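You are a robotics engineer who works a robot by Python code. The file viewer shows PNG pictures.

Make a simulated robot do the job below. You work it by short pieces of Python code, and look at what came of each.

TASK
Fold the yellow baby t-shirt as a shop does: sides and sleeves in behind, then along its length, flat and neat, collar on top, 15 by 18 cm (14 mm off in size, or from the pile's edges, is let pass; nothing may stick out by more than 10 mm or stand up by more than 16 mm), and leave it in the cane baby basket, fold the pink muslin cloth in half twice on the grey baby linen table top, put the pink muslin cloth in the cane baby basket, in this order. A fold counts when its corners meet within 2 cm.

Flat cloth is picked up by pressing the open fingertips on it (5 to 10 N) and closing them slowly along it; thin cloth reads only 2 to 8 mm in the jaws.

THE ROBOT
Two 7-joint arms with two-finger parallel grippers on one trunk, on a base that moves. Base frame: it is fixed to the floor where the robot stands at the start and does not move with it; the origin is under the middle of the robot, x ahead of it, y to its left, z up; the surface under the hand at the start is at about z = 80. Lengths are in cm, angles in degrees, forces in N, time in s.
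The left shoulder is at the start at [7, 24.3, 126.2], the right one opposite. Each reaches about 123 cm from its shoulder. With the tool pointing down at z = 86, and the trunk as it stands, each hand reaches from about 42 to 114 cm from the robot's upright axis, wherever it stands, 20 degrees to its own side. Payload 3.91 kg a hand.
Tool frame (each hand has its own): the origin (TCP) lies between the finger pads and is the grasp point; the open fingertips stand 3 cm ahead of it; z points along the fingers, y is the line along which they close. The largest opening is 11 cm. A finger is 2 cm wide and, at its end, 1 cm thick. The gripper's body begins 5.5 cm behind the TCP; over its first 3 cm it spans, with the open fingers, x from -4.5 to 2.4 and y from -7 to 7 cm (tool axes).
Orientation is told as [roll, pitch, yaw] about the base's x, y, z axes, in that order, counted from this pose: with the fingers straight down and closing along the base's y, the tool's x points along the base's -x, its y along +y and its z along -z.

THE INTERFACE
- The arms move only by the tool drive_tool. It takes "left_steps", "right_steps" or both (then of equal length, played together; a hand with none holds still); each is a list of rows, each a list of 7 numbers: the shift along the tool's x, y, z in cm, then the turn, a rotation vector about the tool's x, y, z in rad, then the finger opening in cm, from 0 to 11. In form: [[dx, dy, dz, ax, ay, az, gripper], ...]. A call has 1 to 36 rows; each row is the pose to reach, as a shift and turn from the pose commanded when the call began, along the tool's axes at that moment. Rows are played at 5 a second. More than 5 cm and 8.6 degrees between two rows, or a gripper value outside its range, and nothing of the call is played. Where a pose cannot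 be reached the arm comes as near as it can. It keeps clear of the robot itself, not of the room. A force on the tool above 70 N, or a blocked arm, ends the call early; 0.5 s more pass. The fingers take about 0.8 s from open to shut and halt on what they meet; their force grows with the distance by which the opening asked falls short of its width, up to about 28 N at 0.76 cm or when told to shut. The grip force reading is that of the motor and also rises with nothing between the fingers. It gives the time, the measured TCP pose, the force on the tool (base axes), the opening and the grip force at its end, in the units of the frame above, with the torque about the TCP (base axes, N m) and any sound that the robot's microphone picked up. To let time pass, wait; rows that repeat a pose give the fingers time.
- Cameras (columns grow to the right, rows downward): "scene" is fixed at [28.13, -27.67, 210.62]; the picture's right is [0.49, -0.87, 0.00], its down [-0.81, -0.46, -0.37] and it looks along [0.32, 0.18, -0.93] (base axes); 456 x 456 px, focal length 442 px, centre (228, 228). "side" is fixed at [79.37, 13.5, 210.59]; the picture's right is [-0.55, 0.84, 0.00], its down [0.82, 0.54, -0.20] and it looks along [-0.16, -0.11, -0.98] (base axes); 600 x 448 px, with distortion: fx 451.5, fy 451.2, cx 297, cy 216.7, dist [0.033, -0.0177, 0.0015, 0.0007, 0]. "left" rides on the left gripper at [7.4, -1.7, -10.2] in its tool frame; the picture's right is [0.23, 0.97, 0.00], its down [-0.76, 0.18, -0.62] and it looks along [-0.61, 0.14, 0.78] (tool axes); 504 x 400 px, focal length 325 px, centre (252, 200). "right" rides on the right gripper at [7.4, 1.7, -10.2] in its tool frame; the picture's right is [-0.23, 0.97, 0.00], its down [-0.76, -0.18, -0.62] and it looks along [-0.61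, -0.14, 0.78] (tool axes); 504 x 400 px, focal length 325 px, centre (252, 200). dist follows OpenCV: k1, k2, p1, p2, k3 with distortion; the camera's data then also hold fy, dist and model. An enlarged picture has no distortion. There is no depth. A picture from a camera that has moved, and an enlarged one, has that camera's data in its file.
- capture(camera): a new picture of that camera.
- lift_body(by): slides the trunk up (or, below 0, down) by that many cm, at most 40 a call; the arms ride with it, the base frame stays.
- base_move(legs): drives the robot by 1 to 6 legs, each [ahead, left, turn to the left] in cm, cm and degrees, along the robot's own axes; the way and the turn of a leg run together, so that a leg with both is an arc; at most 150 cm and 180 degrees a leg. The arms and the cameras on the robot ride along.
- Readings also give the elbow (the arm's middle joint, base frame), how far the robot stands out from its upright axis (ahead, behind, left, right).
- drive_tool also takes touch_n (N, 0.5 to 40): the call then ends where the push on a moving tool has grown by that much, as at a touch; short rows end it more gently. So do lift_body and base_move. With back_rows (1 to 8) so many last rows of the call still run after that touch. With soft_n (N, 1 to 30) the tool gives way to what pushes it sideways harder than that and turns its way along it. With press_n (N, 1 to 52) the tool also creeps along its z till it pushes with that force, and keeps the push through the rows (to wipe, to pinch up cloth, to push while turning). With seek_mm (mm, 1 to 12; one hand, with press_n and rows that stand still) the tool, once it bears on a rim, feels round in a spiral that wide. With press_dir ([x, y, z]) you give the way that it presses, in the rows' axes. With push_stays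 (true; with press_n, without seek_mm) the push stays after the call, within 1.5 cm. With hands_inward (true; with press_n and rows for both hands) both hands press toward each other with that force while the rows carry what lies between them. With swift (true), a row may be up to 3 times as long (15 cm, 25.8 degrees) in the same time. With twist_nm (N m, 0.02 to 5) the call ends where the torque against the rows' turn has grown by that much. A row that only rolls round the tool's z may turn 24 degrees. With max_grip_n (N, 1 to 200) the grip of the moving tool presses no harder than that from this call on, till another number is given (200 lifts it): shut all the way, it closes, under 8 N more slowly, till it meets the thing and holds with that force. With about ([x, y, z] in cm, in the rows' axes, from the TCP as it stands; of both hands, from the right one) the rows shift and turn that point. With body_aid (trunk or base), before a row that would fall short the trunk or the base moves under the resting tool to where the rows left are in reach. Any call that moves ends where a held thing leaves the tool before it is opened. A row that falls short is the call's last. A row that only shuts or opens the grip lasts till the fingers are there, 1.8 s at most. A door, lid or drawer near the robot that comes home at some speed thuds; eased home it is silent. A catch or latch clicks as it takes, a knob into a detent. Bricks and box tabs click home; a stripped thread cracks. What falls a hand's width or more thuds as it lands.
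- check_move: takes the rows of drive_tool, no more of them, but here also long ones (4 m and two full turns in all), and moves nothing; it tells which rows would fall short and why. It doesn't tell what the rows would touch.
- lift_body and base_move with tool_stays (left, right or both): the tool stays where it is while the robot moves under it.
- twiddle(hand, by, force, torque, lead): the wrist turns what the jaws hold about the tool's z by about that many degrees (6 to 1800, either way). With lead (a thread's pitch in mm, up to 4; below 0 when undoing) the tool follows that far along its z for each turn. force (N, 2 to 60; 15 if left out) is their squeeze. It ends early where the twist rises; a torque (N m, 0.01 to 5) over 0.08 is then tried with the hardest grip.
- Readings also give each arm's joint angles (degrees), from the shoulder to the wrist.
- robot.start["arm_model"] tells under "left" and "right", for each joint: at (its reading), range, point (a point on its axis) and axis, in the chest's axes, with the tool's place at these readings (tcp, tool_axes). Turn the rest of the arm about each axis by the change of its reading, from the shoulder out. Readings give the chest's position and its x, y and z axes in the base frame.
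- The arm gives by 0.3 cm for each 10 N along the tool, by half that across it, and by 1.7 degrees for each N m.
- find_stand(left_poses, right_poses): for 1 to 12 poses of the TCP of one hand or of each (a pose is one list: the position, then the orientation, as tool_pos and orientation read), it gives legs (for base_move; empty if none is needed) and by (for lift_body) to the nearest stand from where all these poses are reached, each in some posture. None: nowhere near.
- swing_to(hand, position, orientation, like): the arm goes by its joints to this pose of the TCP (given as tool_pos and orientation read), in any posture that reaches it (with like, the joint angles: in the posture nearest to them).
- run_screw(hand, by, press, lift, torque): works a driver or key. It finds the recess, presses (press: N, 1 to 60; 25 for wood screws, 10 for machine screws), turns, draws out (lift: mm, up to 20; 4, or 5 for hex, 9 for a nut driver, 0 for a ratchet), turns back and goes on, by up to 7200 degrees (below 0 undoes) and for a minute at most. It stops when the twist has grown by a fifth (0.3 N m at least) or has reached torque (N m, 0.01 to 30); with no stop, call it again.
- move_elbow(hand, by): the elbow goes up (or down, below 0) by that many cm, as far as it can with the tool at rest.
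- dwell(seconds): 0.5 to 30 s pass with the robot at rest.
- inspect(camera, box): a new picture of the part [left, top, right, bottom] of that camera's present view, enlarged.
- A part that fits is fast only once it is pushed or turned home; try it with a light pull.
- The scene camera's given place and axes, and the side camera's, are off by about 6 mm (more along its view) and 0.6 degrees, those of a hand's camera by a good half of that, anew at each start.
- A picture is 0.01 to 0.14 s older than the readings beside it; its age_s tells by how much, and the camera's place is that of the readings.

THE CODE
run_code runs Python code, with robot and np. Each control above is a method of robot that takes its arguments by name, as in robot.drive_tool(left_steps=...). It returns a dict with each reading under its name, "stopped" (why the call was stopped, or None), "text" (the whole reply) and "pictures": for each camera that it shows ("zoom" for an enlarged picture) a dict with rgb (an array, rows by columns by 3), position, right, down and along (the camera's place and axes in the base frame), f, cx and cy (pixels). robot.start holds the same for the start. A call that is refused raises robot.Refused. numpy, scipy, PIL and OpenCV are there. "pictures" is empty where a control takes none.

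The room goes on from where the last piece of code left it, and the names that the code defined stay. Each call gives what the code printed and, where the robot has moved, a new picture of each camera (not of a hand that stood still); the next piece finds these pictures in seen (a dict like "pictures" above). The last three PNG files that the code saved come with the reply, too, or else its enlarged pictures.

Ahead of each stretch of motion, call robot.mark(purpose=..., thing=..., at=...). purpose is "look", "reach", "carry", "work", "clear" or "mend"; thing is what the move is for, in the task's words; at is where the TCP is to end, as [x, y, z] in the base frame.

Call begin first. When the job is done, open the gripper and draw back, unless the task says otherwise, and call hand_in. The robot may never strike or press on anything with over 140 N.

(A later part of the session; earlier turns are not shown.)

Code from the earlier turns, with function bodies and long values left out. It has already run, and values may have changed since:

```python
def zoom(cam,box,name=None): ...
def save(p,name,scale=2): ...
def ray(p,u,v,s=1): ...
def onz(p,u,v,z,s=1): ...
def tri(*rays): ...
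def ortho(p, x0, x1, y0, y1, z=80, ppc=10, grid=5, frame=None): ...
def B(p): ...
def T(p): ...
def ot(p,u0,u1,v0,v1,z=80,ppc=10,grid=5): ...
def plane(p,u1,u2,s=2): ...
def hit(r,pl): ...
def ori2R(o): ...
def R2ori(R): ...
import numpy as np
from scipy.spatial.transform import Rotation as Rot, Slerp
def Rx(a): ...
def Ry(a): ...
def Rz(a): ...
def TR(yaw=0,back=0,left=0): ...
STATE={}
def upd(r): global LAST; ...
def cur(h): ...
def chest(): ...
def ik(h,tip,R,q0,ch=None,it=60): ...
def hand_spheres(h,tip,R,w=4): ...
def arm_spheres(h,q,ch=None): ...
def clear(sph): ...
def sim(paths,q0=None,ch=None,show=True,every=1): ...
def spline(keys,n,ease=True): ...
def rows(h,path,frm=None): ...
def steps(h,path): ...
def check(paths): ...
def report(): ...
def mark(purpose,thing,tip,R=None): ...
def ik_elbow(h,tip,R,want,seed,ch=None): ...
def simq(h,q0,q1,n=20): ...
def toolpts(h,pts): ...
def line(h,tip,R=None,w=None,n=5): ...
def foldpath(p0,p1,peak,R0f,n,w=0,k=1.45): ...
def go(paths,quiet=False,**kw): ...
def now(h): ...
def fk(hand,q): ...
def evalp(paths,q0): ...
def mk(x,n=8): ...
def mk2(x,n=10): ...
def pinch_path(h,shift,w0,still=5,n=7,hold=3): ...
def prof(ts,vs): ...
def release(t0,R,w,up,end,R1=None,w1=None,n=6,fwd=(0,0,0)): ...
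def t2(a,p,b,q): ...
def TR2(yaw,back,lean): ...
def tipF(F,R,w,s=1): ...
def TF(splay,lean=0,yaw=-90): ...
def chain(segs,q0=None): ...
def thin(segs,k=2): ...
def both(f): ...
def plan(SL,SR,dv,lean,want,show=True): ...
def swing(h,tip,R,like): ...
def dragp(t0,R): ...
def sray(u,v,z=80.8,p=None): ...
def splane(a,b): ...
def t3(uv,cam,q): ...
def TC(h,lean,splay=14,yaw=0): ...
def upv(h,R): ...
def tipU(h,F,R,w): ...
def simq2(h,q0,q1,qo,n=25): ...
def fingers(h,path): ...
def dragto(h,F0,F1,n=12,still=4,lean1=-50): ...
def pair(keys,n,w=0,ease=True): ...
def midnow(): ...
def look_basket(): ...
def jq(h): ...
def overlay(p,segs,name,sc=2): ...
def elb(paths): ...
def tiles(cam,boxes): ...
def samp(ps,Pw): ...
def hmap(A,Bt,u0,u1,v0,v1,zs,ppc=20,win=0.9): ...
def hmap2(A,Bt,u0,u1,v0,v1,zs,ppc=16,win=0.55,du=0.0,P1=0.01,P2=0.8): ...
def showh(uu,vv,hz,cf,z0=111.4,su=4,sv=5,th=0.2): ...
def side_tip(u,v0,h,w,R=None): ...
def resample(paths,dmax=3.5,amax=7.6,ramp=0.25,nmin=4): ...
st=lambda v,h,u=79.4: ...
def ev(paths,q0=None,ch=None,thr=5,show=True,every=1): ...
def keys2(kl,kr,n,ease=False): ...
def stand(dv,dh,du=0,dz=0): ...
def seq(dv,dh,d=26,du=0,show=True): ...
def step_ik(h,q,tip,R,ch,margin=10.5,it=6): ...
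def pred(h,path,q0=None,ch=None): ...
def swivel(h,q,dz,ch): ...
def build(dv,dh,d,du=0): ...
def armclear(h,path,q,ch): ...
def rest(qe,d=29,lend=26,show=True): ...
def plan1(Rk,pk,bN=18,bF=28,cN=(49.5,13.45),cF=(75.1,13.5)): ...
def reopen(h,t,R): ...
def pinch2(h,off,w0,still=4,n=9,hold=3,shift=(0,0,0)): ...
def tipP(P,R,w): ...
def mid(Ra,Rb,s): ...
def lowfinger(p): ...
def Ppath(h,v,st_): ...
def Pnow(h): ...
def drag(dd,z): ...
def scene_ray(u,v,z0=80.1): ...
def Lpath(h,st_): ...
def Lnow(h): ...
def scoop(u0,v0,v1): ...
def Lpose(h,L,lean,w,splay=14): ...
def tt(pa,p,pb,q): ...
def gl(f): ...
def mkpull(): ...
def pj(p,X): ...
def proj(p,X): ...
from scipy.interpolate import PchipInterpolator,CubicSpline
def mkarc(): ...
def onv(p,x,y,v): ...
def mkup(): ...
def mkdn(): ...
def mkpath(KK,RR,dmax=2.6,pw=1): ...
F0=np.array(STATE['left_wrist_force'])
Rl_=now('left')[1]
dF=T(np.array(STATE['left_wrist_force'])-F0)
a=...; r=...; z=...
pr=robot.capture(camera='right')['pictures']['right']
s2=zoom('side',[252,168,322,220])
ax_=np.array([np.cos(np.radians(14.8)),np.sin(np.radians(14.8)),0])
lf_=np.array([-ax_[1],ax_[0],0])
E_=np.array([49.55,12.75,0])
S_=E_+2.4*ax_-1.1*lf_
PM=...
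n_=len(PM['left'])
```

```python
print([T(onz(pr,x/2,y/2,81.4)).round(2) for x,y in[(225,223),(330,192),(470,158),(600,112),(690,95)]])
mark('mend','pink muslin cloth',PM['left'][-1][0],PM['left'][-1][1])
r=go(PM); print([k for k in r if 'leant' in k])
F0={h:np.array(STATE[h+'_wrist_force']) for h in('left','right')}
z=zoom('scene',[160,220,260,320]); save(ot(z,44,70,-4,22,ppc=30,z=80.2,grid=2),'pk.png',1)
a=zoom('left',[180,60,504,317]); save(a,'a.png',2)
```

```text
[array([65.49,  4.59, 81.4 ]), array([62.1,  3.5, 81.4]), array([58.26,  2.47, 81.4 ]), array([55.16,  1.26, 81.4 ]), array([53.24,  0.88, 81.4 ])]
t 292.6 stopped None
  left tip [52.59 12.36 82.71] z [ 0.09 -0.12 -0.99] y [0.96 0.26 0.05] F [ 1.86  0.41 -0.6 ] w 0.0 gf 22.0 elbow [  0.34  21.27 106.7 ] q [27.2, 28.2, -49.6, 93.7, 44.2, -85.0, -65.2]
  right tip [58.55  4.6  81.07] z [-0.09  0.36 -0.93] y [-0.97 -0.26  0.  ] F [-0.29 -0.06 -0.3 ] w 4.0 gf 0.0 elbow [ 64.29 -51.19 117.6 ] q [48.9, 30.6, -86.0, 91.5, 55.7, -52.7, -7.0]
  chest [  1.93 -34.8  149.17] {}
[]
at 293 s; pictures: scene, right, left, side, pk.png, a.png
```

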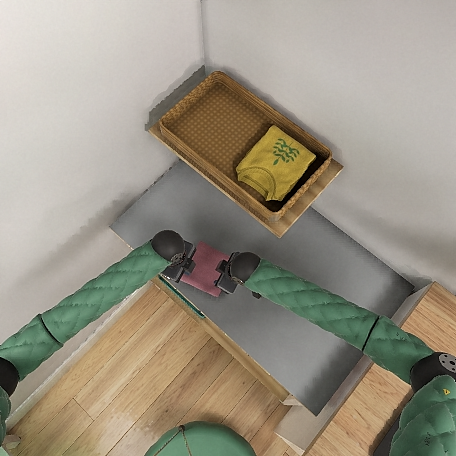

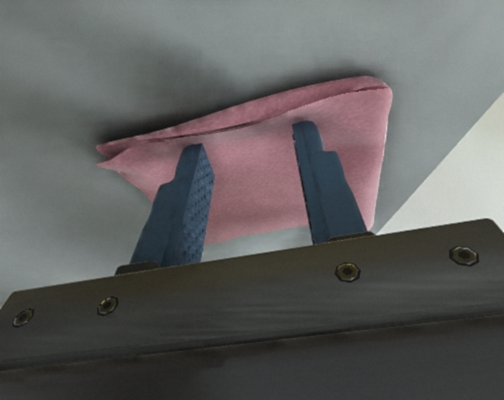

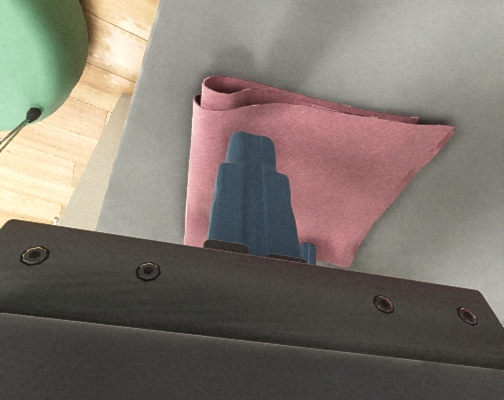

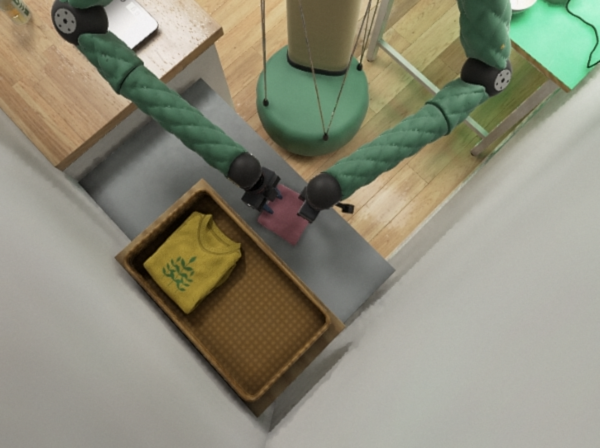

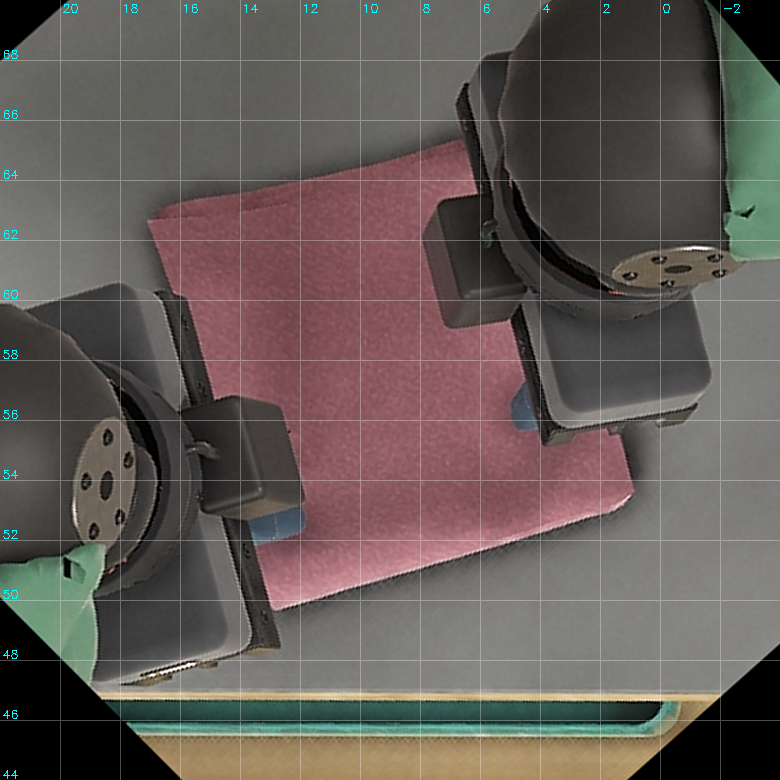

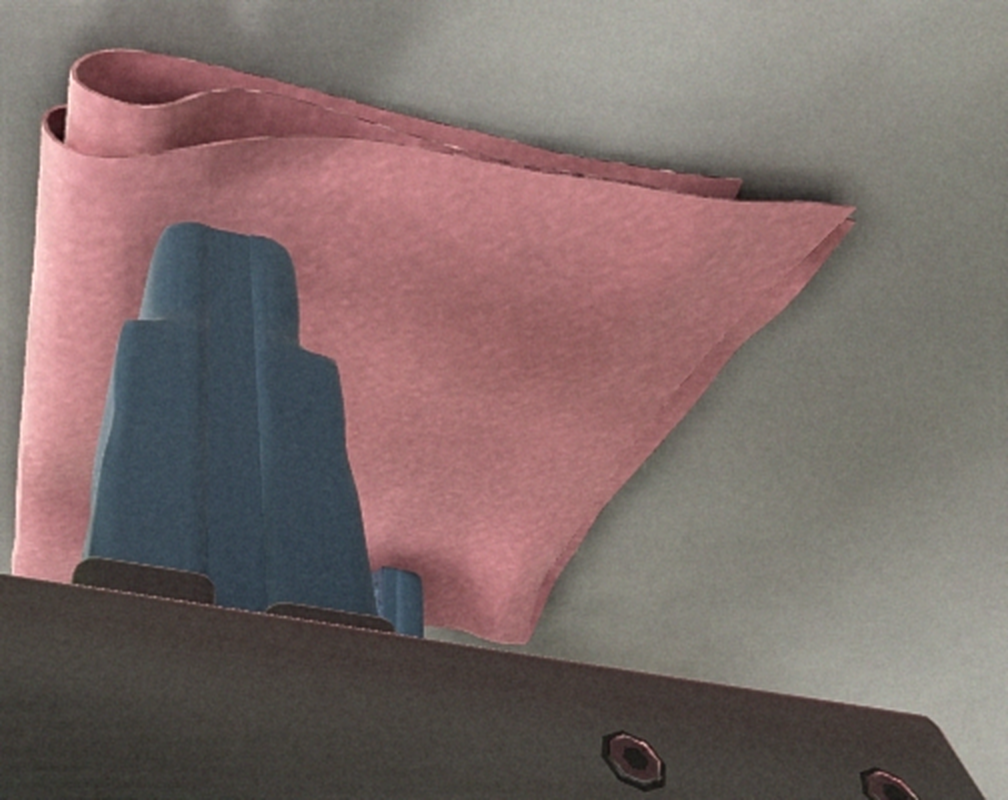

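```python
def onplane(p,x,y,P0,n):
    o,d_=ray(p,x,y); o=T(o); d_=T(d_); return o+d_*((np.array(P0)-o)@n)/(d_@n)
print('L2',T(onz(a,741/2,179/2,80.25)),'L4',T(onz(a,856/2,207/2,80.35)),'L3',T(onz(a,853/2,223/2,80.2)))
for x,y in[(62,106),(43,120),(55,143),(100,157),(160,153),(220,141),(280,137),(400,146),(520,170),(700,198)]:
    X=onplane(a,x/2,y/2,(49.55,12.75,0),np.array([-np.sin(np.radians(17)),np.cos(np.radians(17)),0])); print((x,y),X.round(2),'s',round(float((X-E_)@ax_),2))
```

```text
L2 [60.11 16.5  80.25] L4 [62.22 17.04 80.35] L3 [62.61 16.76 80.2 ]
(62, 106) [49.62 12.77 80.58] s 0.07
(43, 120) [49.39 12.7  81.06] s -0.16
(55, 143) [49.61 12.77 81.62] s 0.07
(100, 157) [50.24 12.96 81.8 ] s 0.72
(160, 153) [51.06 13.21 81.45] s 1.58
(220, 141) [51.93 13.48 80.84] s 2.49
(280, 137) [52.85 13.76 80.44] s 3.45
(400, 146) [54.78 14.35 80.11] s 5.46
(520, 170) [56.73 14.94 80.24] s 7.5
(700, 198) [59.85 15.9  80.18] s 10.76
at 293 s; pictures: none, as the robot has not moved
```

```python
def LP(s,z_,l=-1.0): p=E_+s*ax_+l*lf_; p[2]=z_; return p
Rl_=now('left')[1]; tr_,Rr_=now('right')
PS={'left':[(LP(s,z_),Rl_,0) for s,z_ in[(2.6,82.6),(2.25,82.3),(2.05,81.9),(1.9,81.6),(1.65,81.45),(1.3,81.35),(0.95,81.3),(0.8,81.3)]],
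    'right':[(np.array([tr_[0],tr_[1],z_]),Rr_,4) for z_ in[80.9,80.72,80.62,80.6,80.6,80.6,80.6,80.6]]}
mark('mend','pink muslin cloth',PS['left'][-1][0],Rl_)
r=go(PS)
print({h:T(np.array(STATE[h+'_wrist_force'])-F0[h]).round(1) for h in F0})
z=zoom('scene',[160,220,260,320]); save(ot(z,44,70,-4,22,ppc=30,z=80.2,grid=2),'pk.png',1)
a=zoom('left',[180,60,504,317]); save(a,'a.png',2)
```

```text
t 294.5 stopped None
  left tip [50.58 11.98 81.25] z [ 0.09 -0.12 -0.99] y [0.96 0.26 0.05] F [ 1.46  0.83 -0.6 ] w 0.0 gf 21.9 elbow [ -1.48  21.18 106.4 ] q [25.3, 29.4, -49.9, 94.8, 43.6, -83.6, -64.9]
  right tip [58.6   4.58 80.64] z [-0.09  0.36 -0.93] y [-0.97 -0.25 -0.  ] F [-0.36  0.23  1.4 ] w 4.0 gf 0.1 elbow [ 64.17 -51.11 117.4 ] q [48.7, 30.5, -86.0, 91.0, 55.7, -52.3, -7.2]
  chest [  1.88 -34.82 149.17] {}
{'left': array([-0.4,  0.4,  0. ]), 'right': array([-0.1,  0.3,  1.7])}
at 295 s; pictures: scene, right, left, side, pk.png, a.png
```

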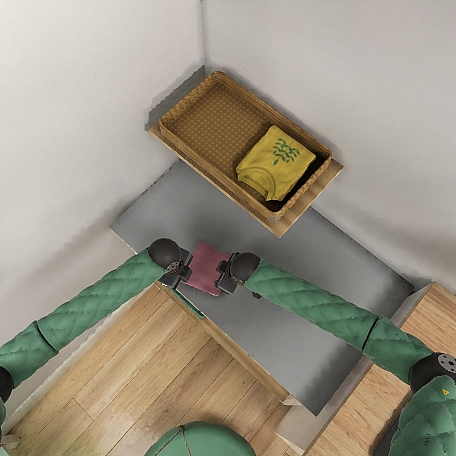

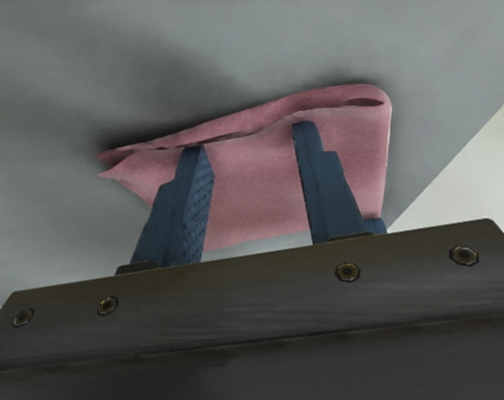

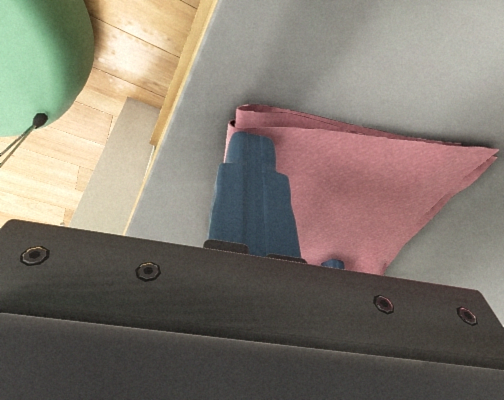

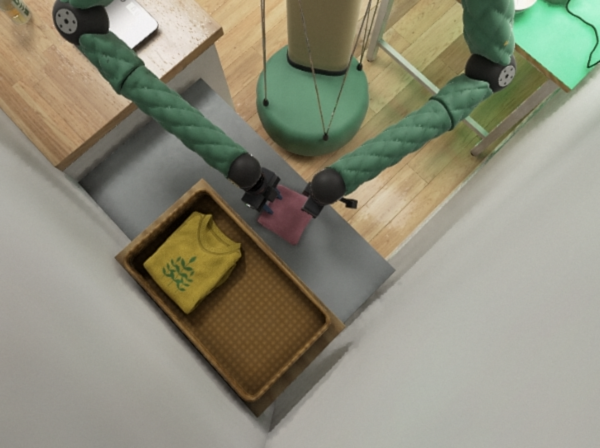

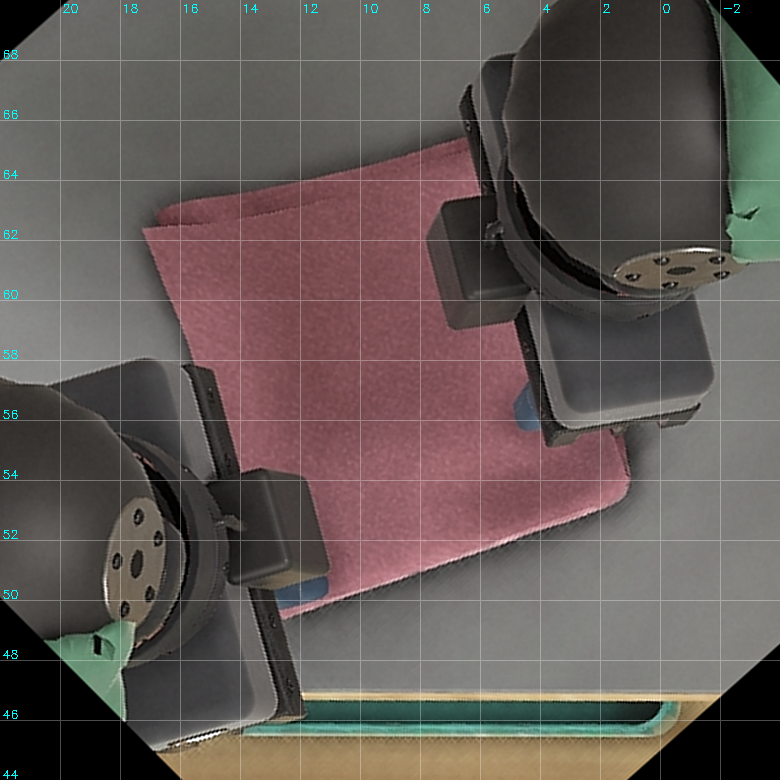

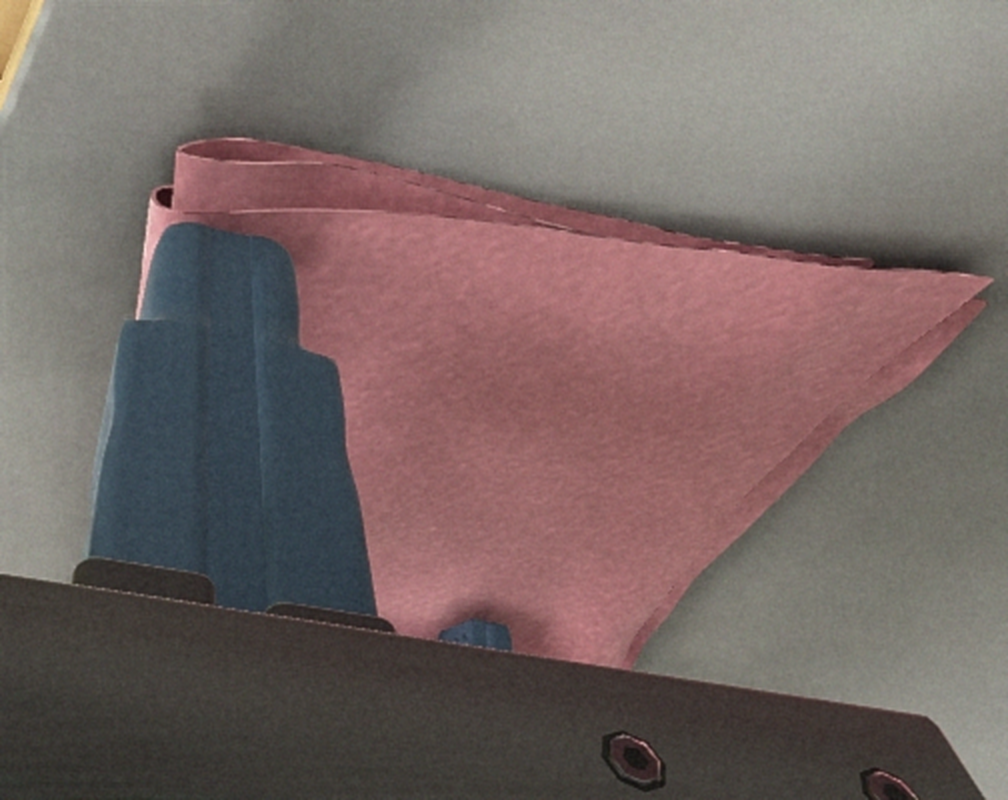

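```python
print('L2',T(onz(a,872/2,260/2,80.25)),'L4',T(onz(a,993/2,279/2,80.35)),'L3',T(onz(a,985/2,300/2,80.2)))
def dense(keys,step=2.5,astep=6):
    """keys: list of {h:(tip,R,w)}; straight segments, for simulation"""
    out={h:[] for h in keys[0]}
    for k0,k1 in zip(keys[:-1],keys[1:]):
        n=max(1,max(int(np.ceil(max(np.linalg.norm(np.array(k1[h][0])-np.array(k0[h][0]))/step,np.degrees(Rot.from_matrix(k1[h][1]@k0[h][1].T).magnitude())/astep))) for h in out))
        for i in range(1,n+1):
            for h in out: out[h].append((np.array(k0[h][0],float)+(np.array(k1[h][0],float)-np.array(k0[h][0],float))*i/n,mid(k0[h][1],k1[h][1],i/n),k0[h][2]+(k1[h][2]-k0[h][2])*i/n))
    return out
def K2(u,vc,z_,lean,sl,sr,w=0,half=4.5): return {'left':((u,vc+half,z_),TC('left',lean,splay=sl),w),'right':((u,vc-half,z_),TC('right',lean,splay=sr),w)}
k0={h:(now(h)[0],now(h)[1],0) for h in('left','right')}
for sl,sr in((14,14),(6,22),(0,28)):
  for vc in(9,):
    print('--- splay',sl,sr,'vc',vc)
    q1,_,_=ev(dense([k0,K2(48,vc,88,-20,sl,sr,4),K2(45,vc,82,-60,sl,sr,4),K2(46.5,vc,80.3,-62,sl,sr,0)]))
    q2,_,_=ev(dense([K2(46.5,vc,80.3,-62,sl,sr),K2(53,vc,90,-35,sl,sr),K2(58,vc,96,-20,sl,sr),K2(56,vc+5,112,-20,sl,sr),K2(60,22,130,-20,sl,sr)]),q0=q1)
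    q3,_,_=ev(dense([K2(60,22,130,-20,sl,sr),K2(80,24.2,131,-20,sl,sr),K2(89,24.2,124,-20,sl,sr),K2(81,24.2,116,-22,sl,sr),K2(76,24.2,113,-25,sl,sr)]),q0=q2)
```

```text
L2 [59.95 16.45 80.25] L4 [61.95 17.13 80.35] L3 [62.45 16.76 80.2 ]
--- splay 14 14 vc 9
{'arms': (2.4, 4)}
   left elbow v 22.2 25.4 z 106.6 110.5 end [-18.  25. 111.] q [  14.   45.  -56.   97.   71.   -8. -117.] q4max 106.0
   right elbow v -50.7 -37.6 z 110.0 116.9 end [ 55. -38. 110.] q [  44.   12. -108.   92.  -15. -101.   37.] q4max 107.0
{'l arm wallL': (-0.7, 24), 'l hand wallL': (2.7, 24), 'arms': (2.4, 0)}
   left elbow v 23.3 35.8 z 108.4 126.7 end [  9.  36. 127.] q [ 57.  36. -40.  99.  75. -98. -80.] q4max 107.0
   right elbow v -48.2 -32.7 z 111.3 135.8 end [ 70. -33. 136.] q [  74.   17.  -70.  102.   53. -102.   16.] q4max 112.0
{'l arm wallL': (-0.2, 0), 'l hand rimF': (3.3, 21), 'l hand rimL': (4.7, 21), 'l hand wallL': (0.5, 21), 'l hand wallB': (4.9, 13), 'r hand rimF': (3.3, 21), 'r hand wallB': (4.9, 13), 'arms': (2.4, 0)}
   left elbow v 22.6 35.3 z 122.7 136.0 end [ 18.  29. 123.] q [ 56.  24. -46.  73.  66. -80. -95.] q4max 96.0
   right elbow v -35.6 -33.2 z 129.9 139.0 end [ 69. -36. 130.] q [ 67.  19. -75.  84.  42. -83.   3.] q4max 100.0
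--- splay 6 22 vc 9
{'arms': (2.4, 4)}
   left elbow v 19.6 25.5 z 106.6 109.3 end [-20.  20. 107.] q [  5.  40. -45. 100.  31. -13. -86.] q4max 108.0
   right elbow v -51.4 -42.3 z 108.1 116.8 end [ 55. -42. 108.] q [  40.   16. -103.   94.  -25.  -93.   33.] q4max 109.0
{'l arm wallL': (0.2, 24), 'l hand wallL': (4.4, 24), 'r arm wshelf': (4.7, 13), 'arms': (2.5, 24)}
   left elbow v 20.5 34.9 z 106.8 125.6 end [ 10.  35. 126.] q [  56.   35.  -39.  102.   66. -101.  -78.] q4max 110.0
   right elbow v -51.5 -35.3 z 109.3 134.0 end [ 70. -35. 134.] q [ 72.  19. -69. 106.  50. -95.  16.] q4max 115.0
{'l arm wallL': (0.7, 0), 'l hand rimF': (3.7, 21), 'l hand wallL': (2.2, 21), 'r hand rimF': (2.7, 21), 'r hand wallB': (4.7, 13), 'arms': (2.5, 21)}
   left elbow v 22.5 34.4 z 121.7 134.5 end [ 18.  28. 122.] q [ 54.  23. -46.  77.  56. -81. -91.] q4max 99.0
   right elbow v -38.5 -35.8 z 127.9 137.0 end [ 69. -38. 128.] q [ 64.  21. -72.  88.  40. -76.   2.] q4max 104.0
--- splay 0 28 vc 9
{'arms': (2.4, 4)}
   left elbow v 16.1 25.5 z 104.5 109.2 end [-21.  16. 104.] q [  1.  37. -40. 101.  12. -16. -72.] q4max 110.0
   right elbow v -52.6 -46.1 z 106.6 116.7 end [ 54. -46. 107.] q [ 36.  19. -99.  95. -32. -85.  30.] q4max 110.0
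{'l arm wallL': (1.0, 24), 'r arm wshelf': (4.3, 15), 'arms': (2.5, 0)}
   left elbow v 18.3 34.1 z 105.4 124.7 end [ 10.  34. 125.] q [  55.   33.  -38.  104.   59. -104.  -77.] q4max 111.0
   right elbow v -53.9 -37.3 z 107.8 132.7 end [ 70. -37. 133.] q [ 70.  21. -68. 108.  48. -90.  15.] q4max 117.0
{'l arm wallL': (1.4, 0), 'l hand rimF': (3.9, 21), 'l hand wallL': (3.6, 18), 'r hand rimF': (1.8, 21), 'r hand wallB': (4.5, 13), 'arms': (2.5, 0)}
   left elbow v 22.2 33.7 z 120.9 133.5 end [ 18.  28. 121.] q [ 54.  23. -45.  79.  49. -82. -88.] q4max 101.0
   right elbow v -40.5 -37.8 z 126.4 135.6 end [ 68. -41. 126.] q [ 62.  23. -71.  90.  38. -70.   1.] q4max 106.0
at 295 s; pictures: none, as the robot has not moved
```

```python
def setw(P,w0,w1,k0_=0,k1_=None):
    n=len(P); k1_=n-1 if k1_ is None else k1_
    return [(p[0],p[1],float(w0+(w1-w0)*np.clip((i+1-k0_)/(k1_+1-k0_),0,1))) for i,p in enumerate(P)]
Cc=np.array([57.5,8.7])
PM=mkpath({'left':[(50.3,12.3,83.3),(47,14,85),(42.5,15.5,84),(39.5,16,82.3)],'right':[(58.55,4.8,82.2),(58.2,6.2,83.2),(57.7,8.2,82.4),(Cc[0],Cc[1],80.65)]},
          {'left':TC('left',-50,splay=6),'right':TC('right',0,splay=0,yaw=14.7)},dmax=2.8,pw=1.3)
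PM['left']=setw(PM['left'],0,5,k0_=3); PM['right']=setw(PM['right'],4,5.5,k0_=2,k1_=len(PM['right'])-3)
print(len(PM['left'])); q1,wst,O=ev(PM)
ss=np.arange(1,18)/17; ss=0.55*ss+0.45*(0.5-0.5*np.cos(np.pi*ss))
def mkrot(z_): return {'right':[(np.array([Cc[0]-6.2*s**2.6,Cc[1]+0.3*s,z_]),TC('right',0,splay=0,yaw=14.7-104.7*min(1,s*1.06)),5.5) for s in ss]}
PRo=mkrot(80.35); q2,wst,O=ev(PRo,q0=q1)
print(np.diff([0]+[104.7*min(1,s*1.06) for s in ss]).round(1))
```

```text
12
{'r arm shelf': (4.5, 4)}
   left elbow v 21.7 24.3 z 106.4 111.7 end [-25.  24. 112.] q [  3.  49. -44. 108.  34. -25. -82.] q4max 109.0
   right elbow v -50.5 -38.2 z 117.5 119.1 end [ 64. -38. 119.] q [ 55.  18. -91.  80.  58. -73.  -4.] q4max 91.0
{}
   right elbow v -40.4 -38.3 z 109.2 118.5 end [ 55. -40. 109.] q [ 40.  15. -73.  84.  42. -85.  98.] q4max 84.0
[4.  4.9 5.6 6.4 7.  7.5 7.9 8.1 8.2 8.1 7.9 7.5 7.  6.4 5.6 2.6 0. ]
at 295 s; pictures: none, as the robot has not moved
```

```python
mark('mend','pink muslin cloth',PM['right'][-1][0],PM['right'][-1][1])
r=go(PM); print([k for k in r if 'leant' in k])
F0={h:np.array(STATE[h+'_wrist_force']) for h in('left','right')}
z=zoom('scene',[160,220,260,320]); save(ot(z,44,70,-4,22,ppc=30,z=80.2,grid=2),'pk.png',1)
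s2=zoom('side',[245,160,335,227]); save(s2,'s2.png',1)
```

```text
t 298.3 stopped None
  left tip [39.47 15.91 82.2 ] z [ 0.76 -0.11 -0.64] y [0.65 0.01 0.76] F [-0.17 -0.14  0.2 ] w 5.04 gf 0.1 elbow [-25.26  22.7  111.4 ] q [2.1, 48.2, -42.1, 108.7, 34.3, -26.1, -82.4]
  right tip [57.39  8.81 80.6 ] z [ 0.  0. -1.] y [-0.97 -0.26  0.  ] F [-0.34  0.13  0.  ] w 5.51 gf 0.0 elbow [ 63.51 -38.77 119.2 ] q [55.2, 18.5, -91.4, 81.1, 58.0, -73.3, -2.8]
  chest [  1.57 -34.63 149.12] {}
[]
at 298 s; pictures: scene, right, left, side, pk.png, s2.png
```

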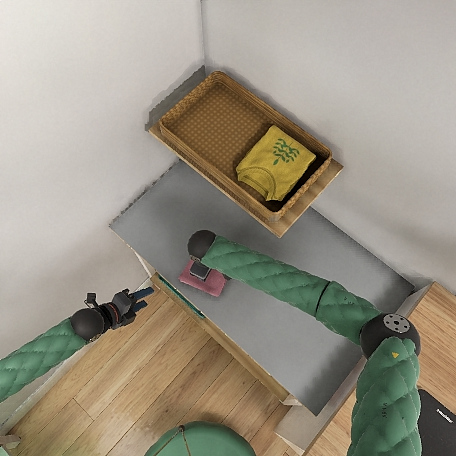

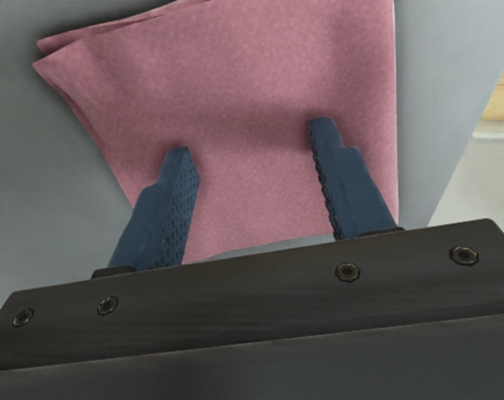

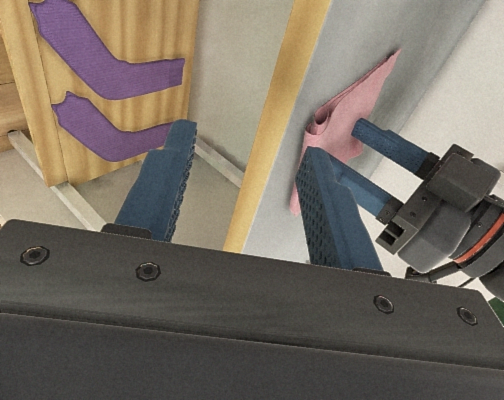

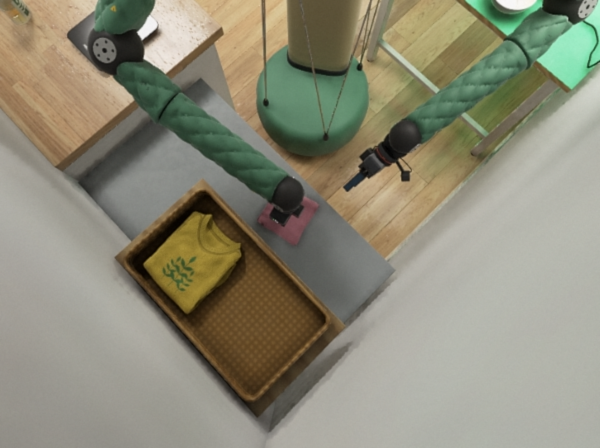

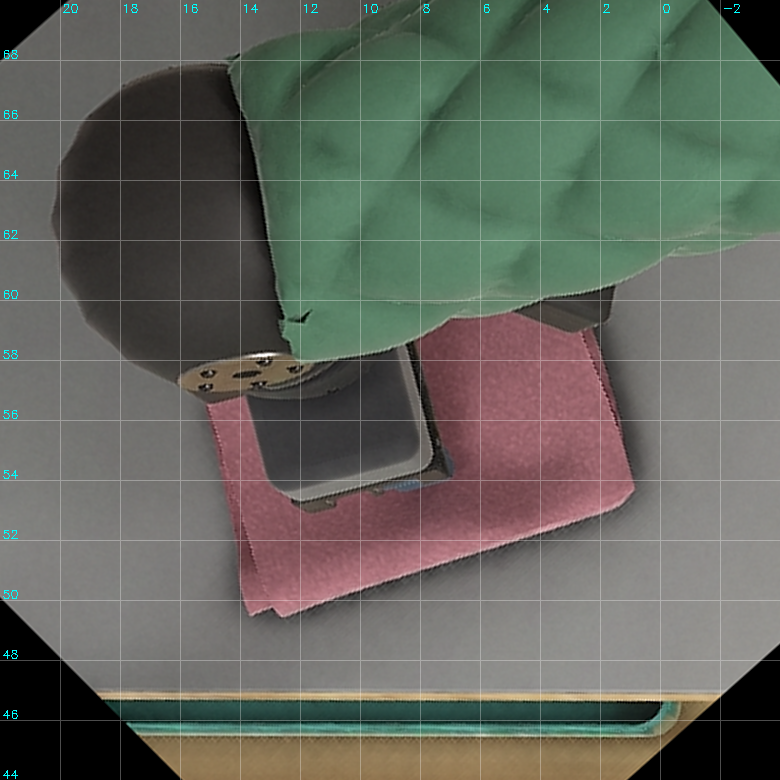

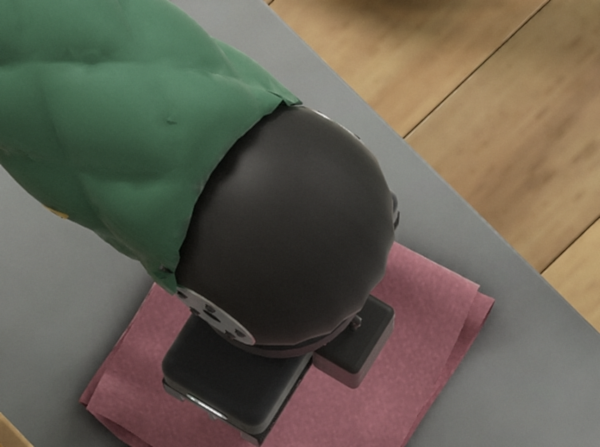

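```python
t_,Rr_=now('right')
PRo=mkrot(t_[2]); PRo={'right':[(t_,Rr_,5.5)]*2+PRo['right']}
mark('mend','pink muslin cloth',(51.3,9.0,80.35),PRo['right'][-1][1])
r=go(PRo,press_n=4.5); print([k for k in r if 'leant' in k])
z=zoom('scene',[150,230,250,330]); save(ot(z,40,66,-4,22,ppc=30,z=80.6,grid=2),'pk.png',1)
s2=zoom('side',[265,150,355,217]); save(s2,'s2.png',1)
```

```text
t 302.4 stopped None
  left tip [39.47 15.91 82.24] z [ 0.76 -0.11 -0.64] y [0.65 0.01 0.76] F [-0.34  0.13  0.5 ] w 5.04 gf 0.0 elbow [-25.26  22.7  111.4 ] q [2.2, 48.2, -42.2, 108.6, 34.4, -26.2, -82.4]
  right tip [51.32  9.13 80.24] z [ 0. -0. -1.] y [-0.  1. -0.] F [0.72 0.46 4.6 ] w 5.51 gf 0.1 elbow [ 54.27 -41.   108.4 ] q [38.6, 14.7, -70.9, 84.5, 40.5, -86.7, 96.6]
  chest [  1.43 -34.69 149.13] {}
[]
at 302 s; pictures: scene, right, side, pk.png, s2.png
```

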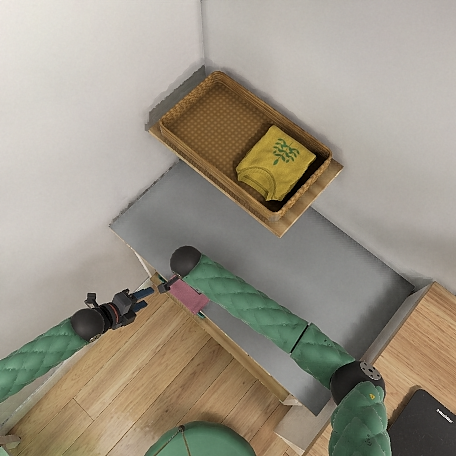

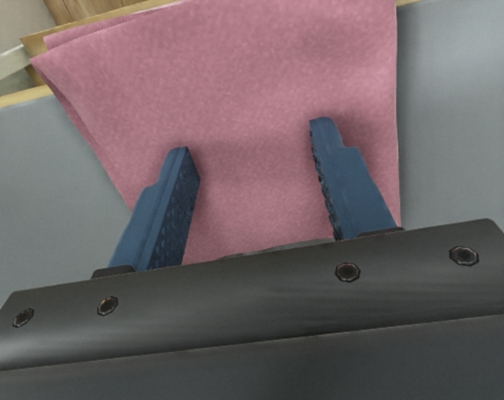

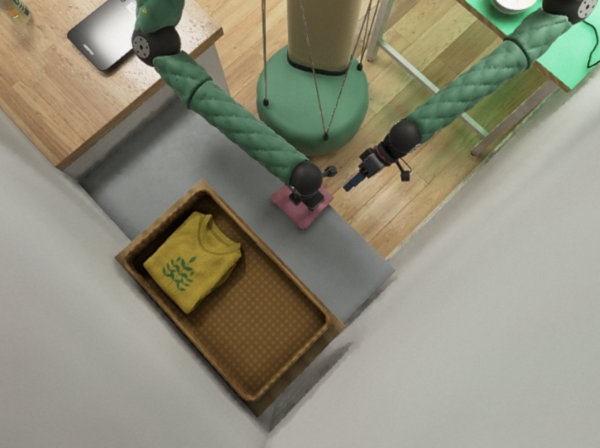

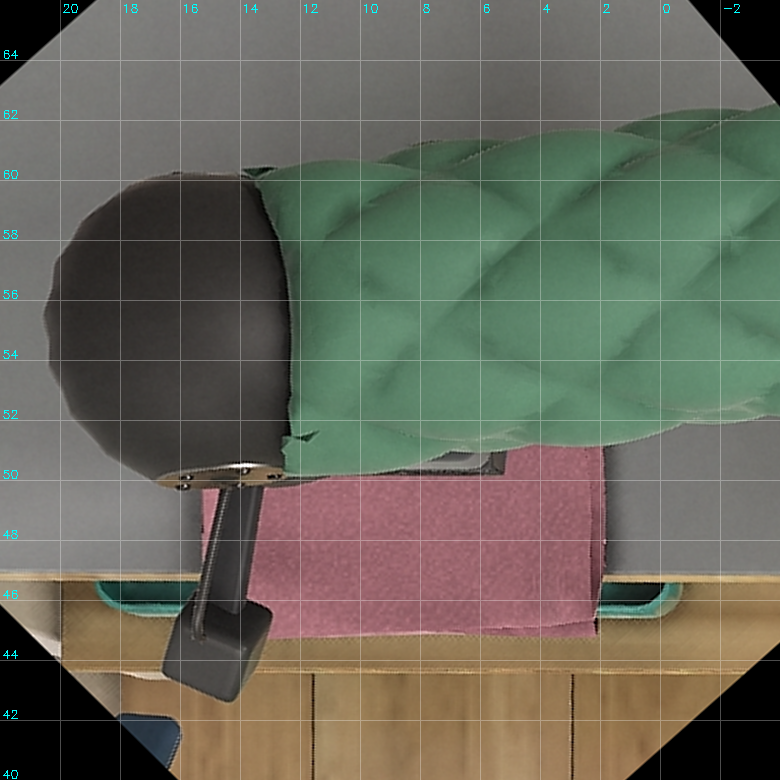

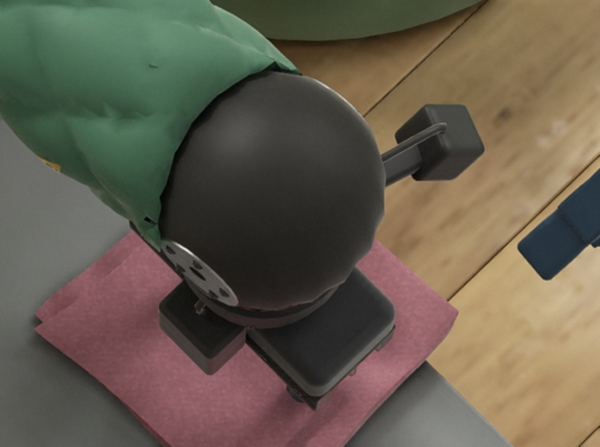

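```python
a=zoom('left',[220,70,400,213]); save(a,'a.png',2)
VV={'left':13.2,'right':4.0}; SP={'left':6,'right':22}
def LPo(h,u,z_,lean,w): return Lpose(h,(u,VV[h],z_),lean,w,splay=SP[h])
pre={h:LPo(h,44.0,78.4,-62,5) for h in VV}; print({h:pre[h][0].round(1) for h in VV})
t_,Rr_=now('right')
def mkapp():
    out={}
    K=np.array([t_,t_+[-0.3,-0.3,2.6],(48.0,6.5,86.5),(44.0,4.3,85.5),(43.0,3.8,82.6),pre['right'][0]]); s=np.r_[0,np.cumsum(np.linalg.norm(np.diff(K,axis=0),axis=1))]; s/=s[-1]; cs=CubicSpline(s,K,bc_type='natural')
    xs=np.linspace(0,1,61)[1:]
    out['right']=[(cs(x),mid(Rr_,pre['right'][1],float(np.clip((x-0.06)/0.84,0,1))),5.5-0.5*x) for x in xs]
    tl_,Ra=now('left')
    out['left']=[(tl_+(pre['left'][0]-tl_)*e,mid(Ra,pre['left'][1],e),5) for e in np.clip((xs-0.45)/0.55,0,1)**1.5]
    return resample(out,dmax=3.5,amax=8)
PM=mkapp(); print(len(PM['left'])); q1,wst,O=ev(PM)
print([lowfinger(p) for p in PM['right']]); print([p[0].round(1).tolist() for p in PM['right']])
PI={h:[LPo(h,u,z_,le,w) for u,z_,le,w in[(44.8,78.6,-63,4.8),(45.7,79.0,-65,4.5),(46.2,79.45,-66,4.2),(46.3,79.7,-66,4.0)]] for h in VV}
q2,wst,O=ev(PI,q0=q1); print([lowfinger(p) for p in PI['right']],[lowfinger(p) for p in PI['left']]); print([o[0].round().tolist() for o in O['left']])
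```

```text
{'left': array([45.2, 13.2, 80.6]), 'right': array([45.2,  4. , 80.6])}
19
{'arms': (1.8, 10)}
   right elbow v -40.6 -27.5 z 108.7 120.4 end [ 60. -28. 120.] q [  60.    6. -131.   95.   -1.  -99.   57.] q4max 100.0
   left elbow v 19.3 23.4 z 106.5 111.1 end [-22.  19. 106.] q [  3.  41. -43. 101.  31. -13. -86.] q4max 108.0
[1.3, 1.9, 2.6, 3.2, 3.8, 4.3, 4.6, 4.9, 5.2, 5.5, 5.7, 5.8, 5.7, 5.6, 5.5, 5.2, 4.6, 3.4, 2.5]
[[51.2, 9.0, 81.3], [51.1, 8.9, 82.1], [50.9, 8.7, 83.0], [50.6, 8.4, 83.9], [50.1, 8.1, 84.7], [49.6, 7.6, 85.4], [48.9, 7.1, 86.0], [48.2, 6.6, 86.4], [47.3, 6.1, 86.7], [46.5, 5.6, 86.7], [45.6, 5.1, 86.5], [44.8, 4.7, 86.2], [44.1, 4.3, 85.6], [43.5, 4.1, 84.8], [43.0, 3.9, 83.8], [42.9, 3.8, 82.9], [43.3, 3.8, 82.1], [44.2, 3.9, 81.2], [45.2, 4.0, 80.6]]
{'arms': (2.7, 3)}
   left elbow v 19.0 19.2 z 105.9 106.3 end [-20.  19. 106.] q [  4.  40. -44.  99.  31.  -9. -87.] q4max 100.0
   right elbow v -27.7 -27.4 z 120.6 121.2 end [ 60. -27. 121.] q [  61.    6. -132.   94.   -2. -101.   56.] q4max 95.0
[1.7, 0.8, 0.3, 0.2] [2.0, 1.1, 0.6, 0.5]
[[4.0, 40.0, -44.0, 100.0, 31.0, -12.0, -87.0], [4.0, 40.0, -44.0, 100.0, 31.0, -10.0, -87.0], [4.0, 40.0, -44.0, 99.0, 31.0, -9.0, -87.0], [4.0, 40.0, -44.0, 99.0, 31.0, -9.0, -87.0]]
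at 302 s; pictures: a.png
```

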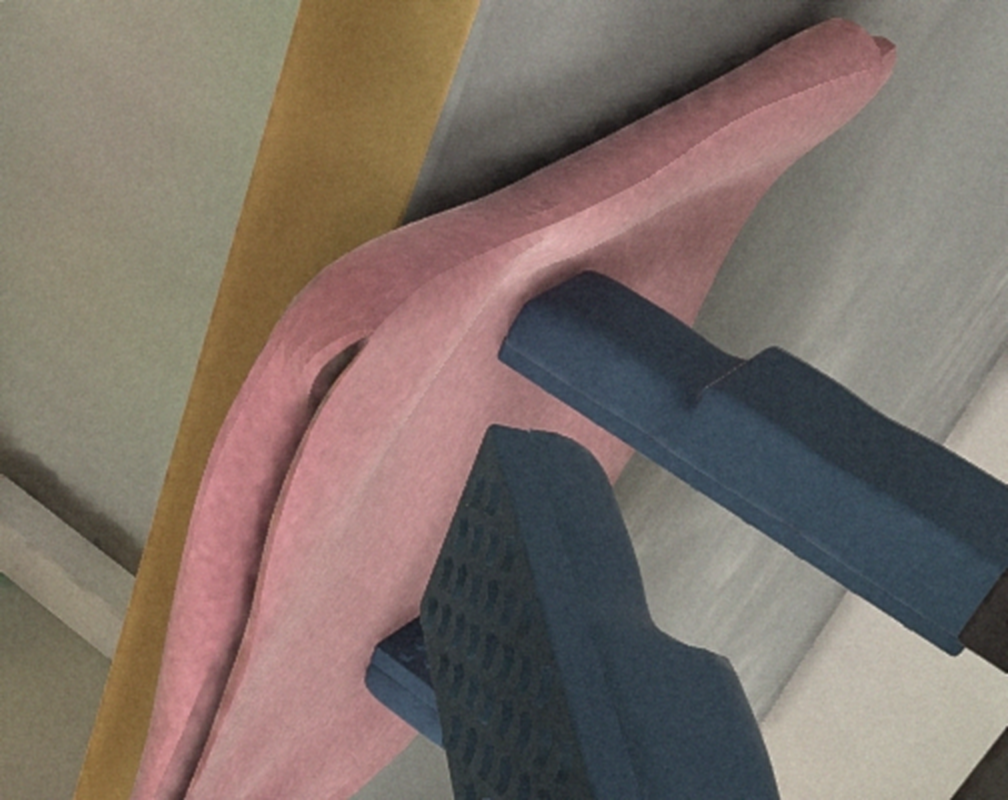

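```python
SP={'left':4,'right':24}
pre={h:LPo(h,44.0,78.4,-60,5) for h in VV}
def mkapp():
    out={}
    K=np.array([t_,t_+[-0.3,-0.5,2.6],(48.2,5.0,86.3),(44.2,2.6,85.3),(43.0,3.0,82.5),pre['right'][0]]); s=np.r_[0,np.cumsum(np.linalg.norm(np.diff(K,axis=0),axis=1))]; s/=s[-1]; cs=CubicSpline(s,K,bc_type='natural')
    xs=np.linspace(0,1,61)[1:]
    out['right']=[(cs(x),mid(Rr_,pre['right'][1],float(np.clip((x-0.06)/0.84,0,1))),5.5-0.5*x) for x in xs]
    tl_,Ra=now('left')
    out['left']=[(tl_+(pre['left'][0]-tl_)*e,mid(Ra,pre['left'][1],e),5) for e in np.clip((xs-0.55)/0.45,0,1)**1.5]
    for h in VV:
        for u,z_,le,w in[(44.8,78.6,-61,4.8),(45.7,79.0,-62,4.6),(46.15,79.4,-63,4.4),(46.27,79.6,-63,4.3)]: out[h].append(LPo(h,u,z_,le,w))
    return resample(out,dmax=3.5,amax=8)
PM=mkapp(); print(len(PM['left'])); q1,wst,O=ev(PM)
print([lowfinger(p) for p in PM['right']][-5:],[lowfinger(p) for p in PM['left']][-5:])
if min(v[0] for v in wst.values())>2.3:
    mark('reach','pink muslin cloth',PM['right'][-1][0],PM['right'][-1][1])
    r=go(PM); print([k for k in r if 'leant' in k]); print(Lnow('left'),Lnow('right'))
    z=zoom('scene',[150,230,250,330]); save(ot(z,40,66,-4,22,ppc=30,z=80.4,grid=2),'pk.png',1)
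    a=zoom('left',[130,60,330,219]); b=zoom('right',[190,60,390,219]); save(a,'a.png',1); save(b,'b.png',1)
```

```text
20
{'arms': (2.7, 19)}
   right elbow v -40.6 -29.1 z 108.7 121.1 end [ 61. -29. 121.] q [  61.    8. -131.   96.   -4.  -98.   56.] q4max 102.0
   left elbow v 17.3 23.4 z 104.8 111.1 end [-20.  17. 105.] q [  3.  38. -41. 101.  28. -15. -85.] q4max 108.0
[5.1, 4.4, 3.0, 1.1, 0.2] [4.7, 4.1, 3.1, 1.4, 0.5]
t 307.6 stopped None
  left tip [47.21 13.15 81.47] z [ 0.89 -0.07 -0.45] y [0.45 0.   0.89] F [-0.86 -0.29  0.5 ] w 4.32 gf 0.0 elbow [-20.97  16.69 105.2 ] q [2.0, 37.8, -40.2, 101.6, 26.9, -15.1, -84.8]
  right tip [47.27  3.96 81.44] z [ 0.82  0.41 -0.41] y [-0.45 -0.   -0.89] F [-0.45 -0.3   0.2 ] w 4.32 gf 0.1 elbow [ 60.56 -33.27 118.1 ] q [56.7, 11.1, -124.7, 96.4, -9.7, -98.1, 49.8]
  chest [  1.49 -34.69 149.18] {}
[]
[46.22 13.14 79.55] [46.3   3.95 79.51]
at 308 s; pictures: scene, right, left, side, pk.png, a.png, b.png
```

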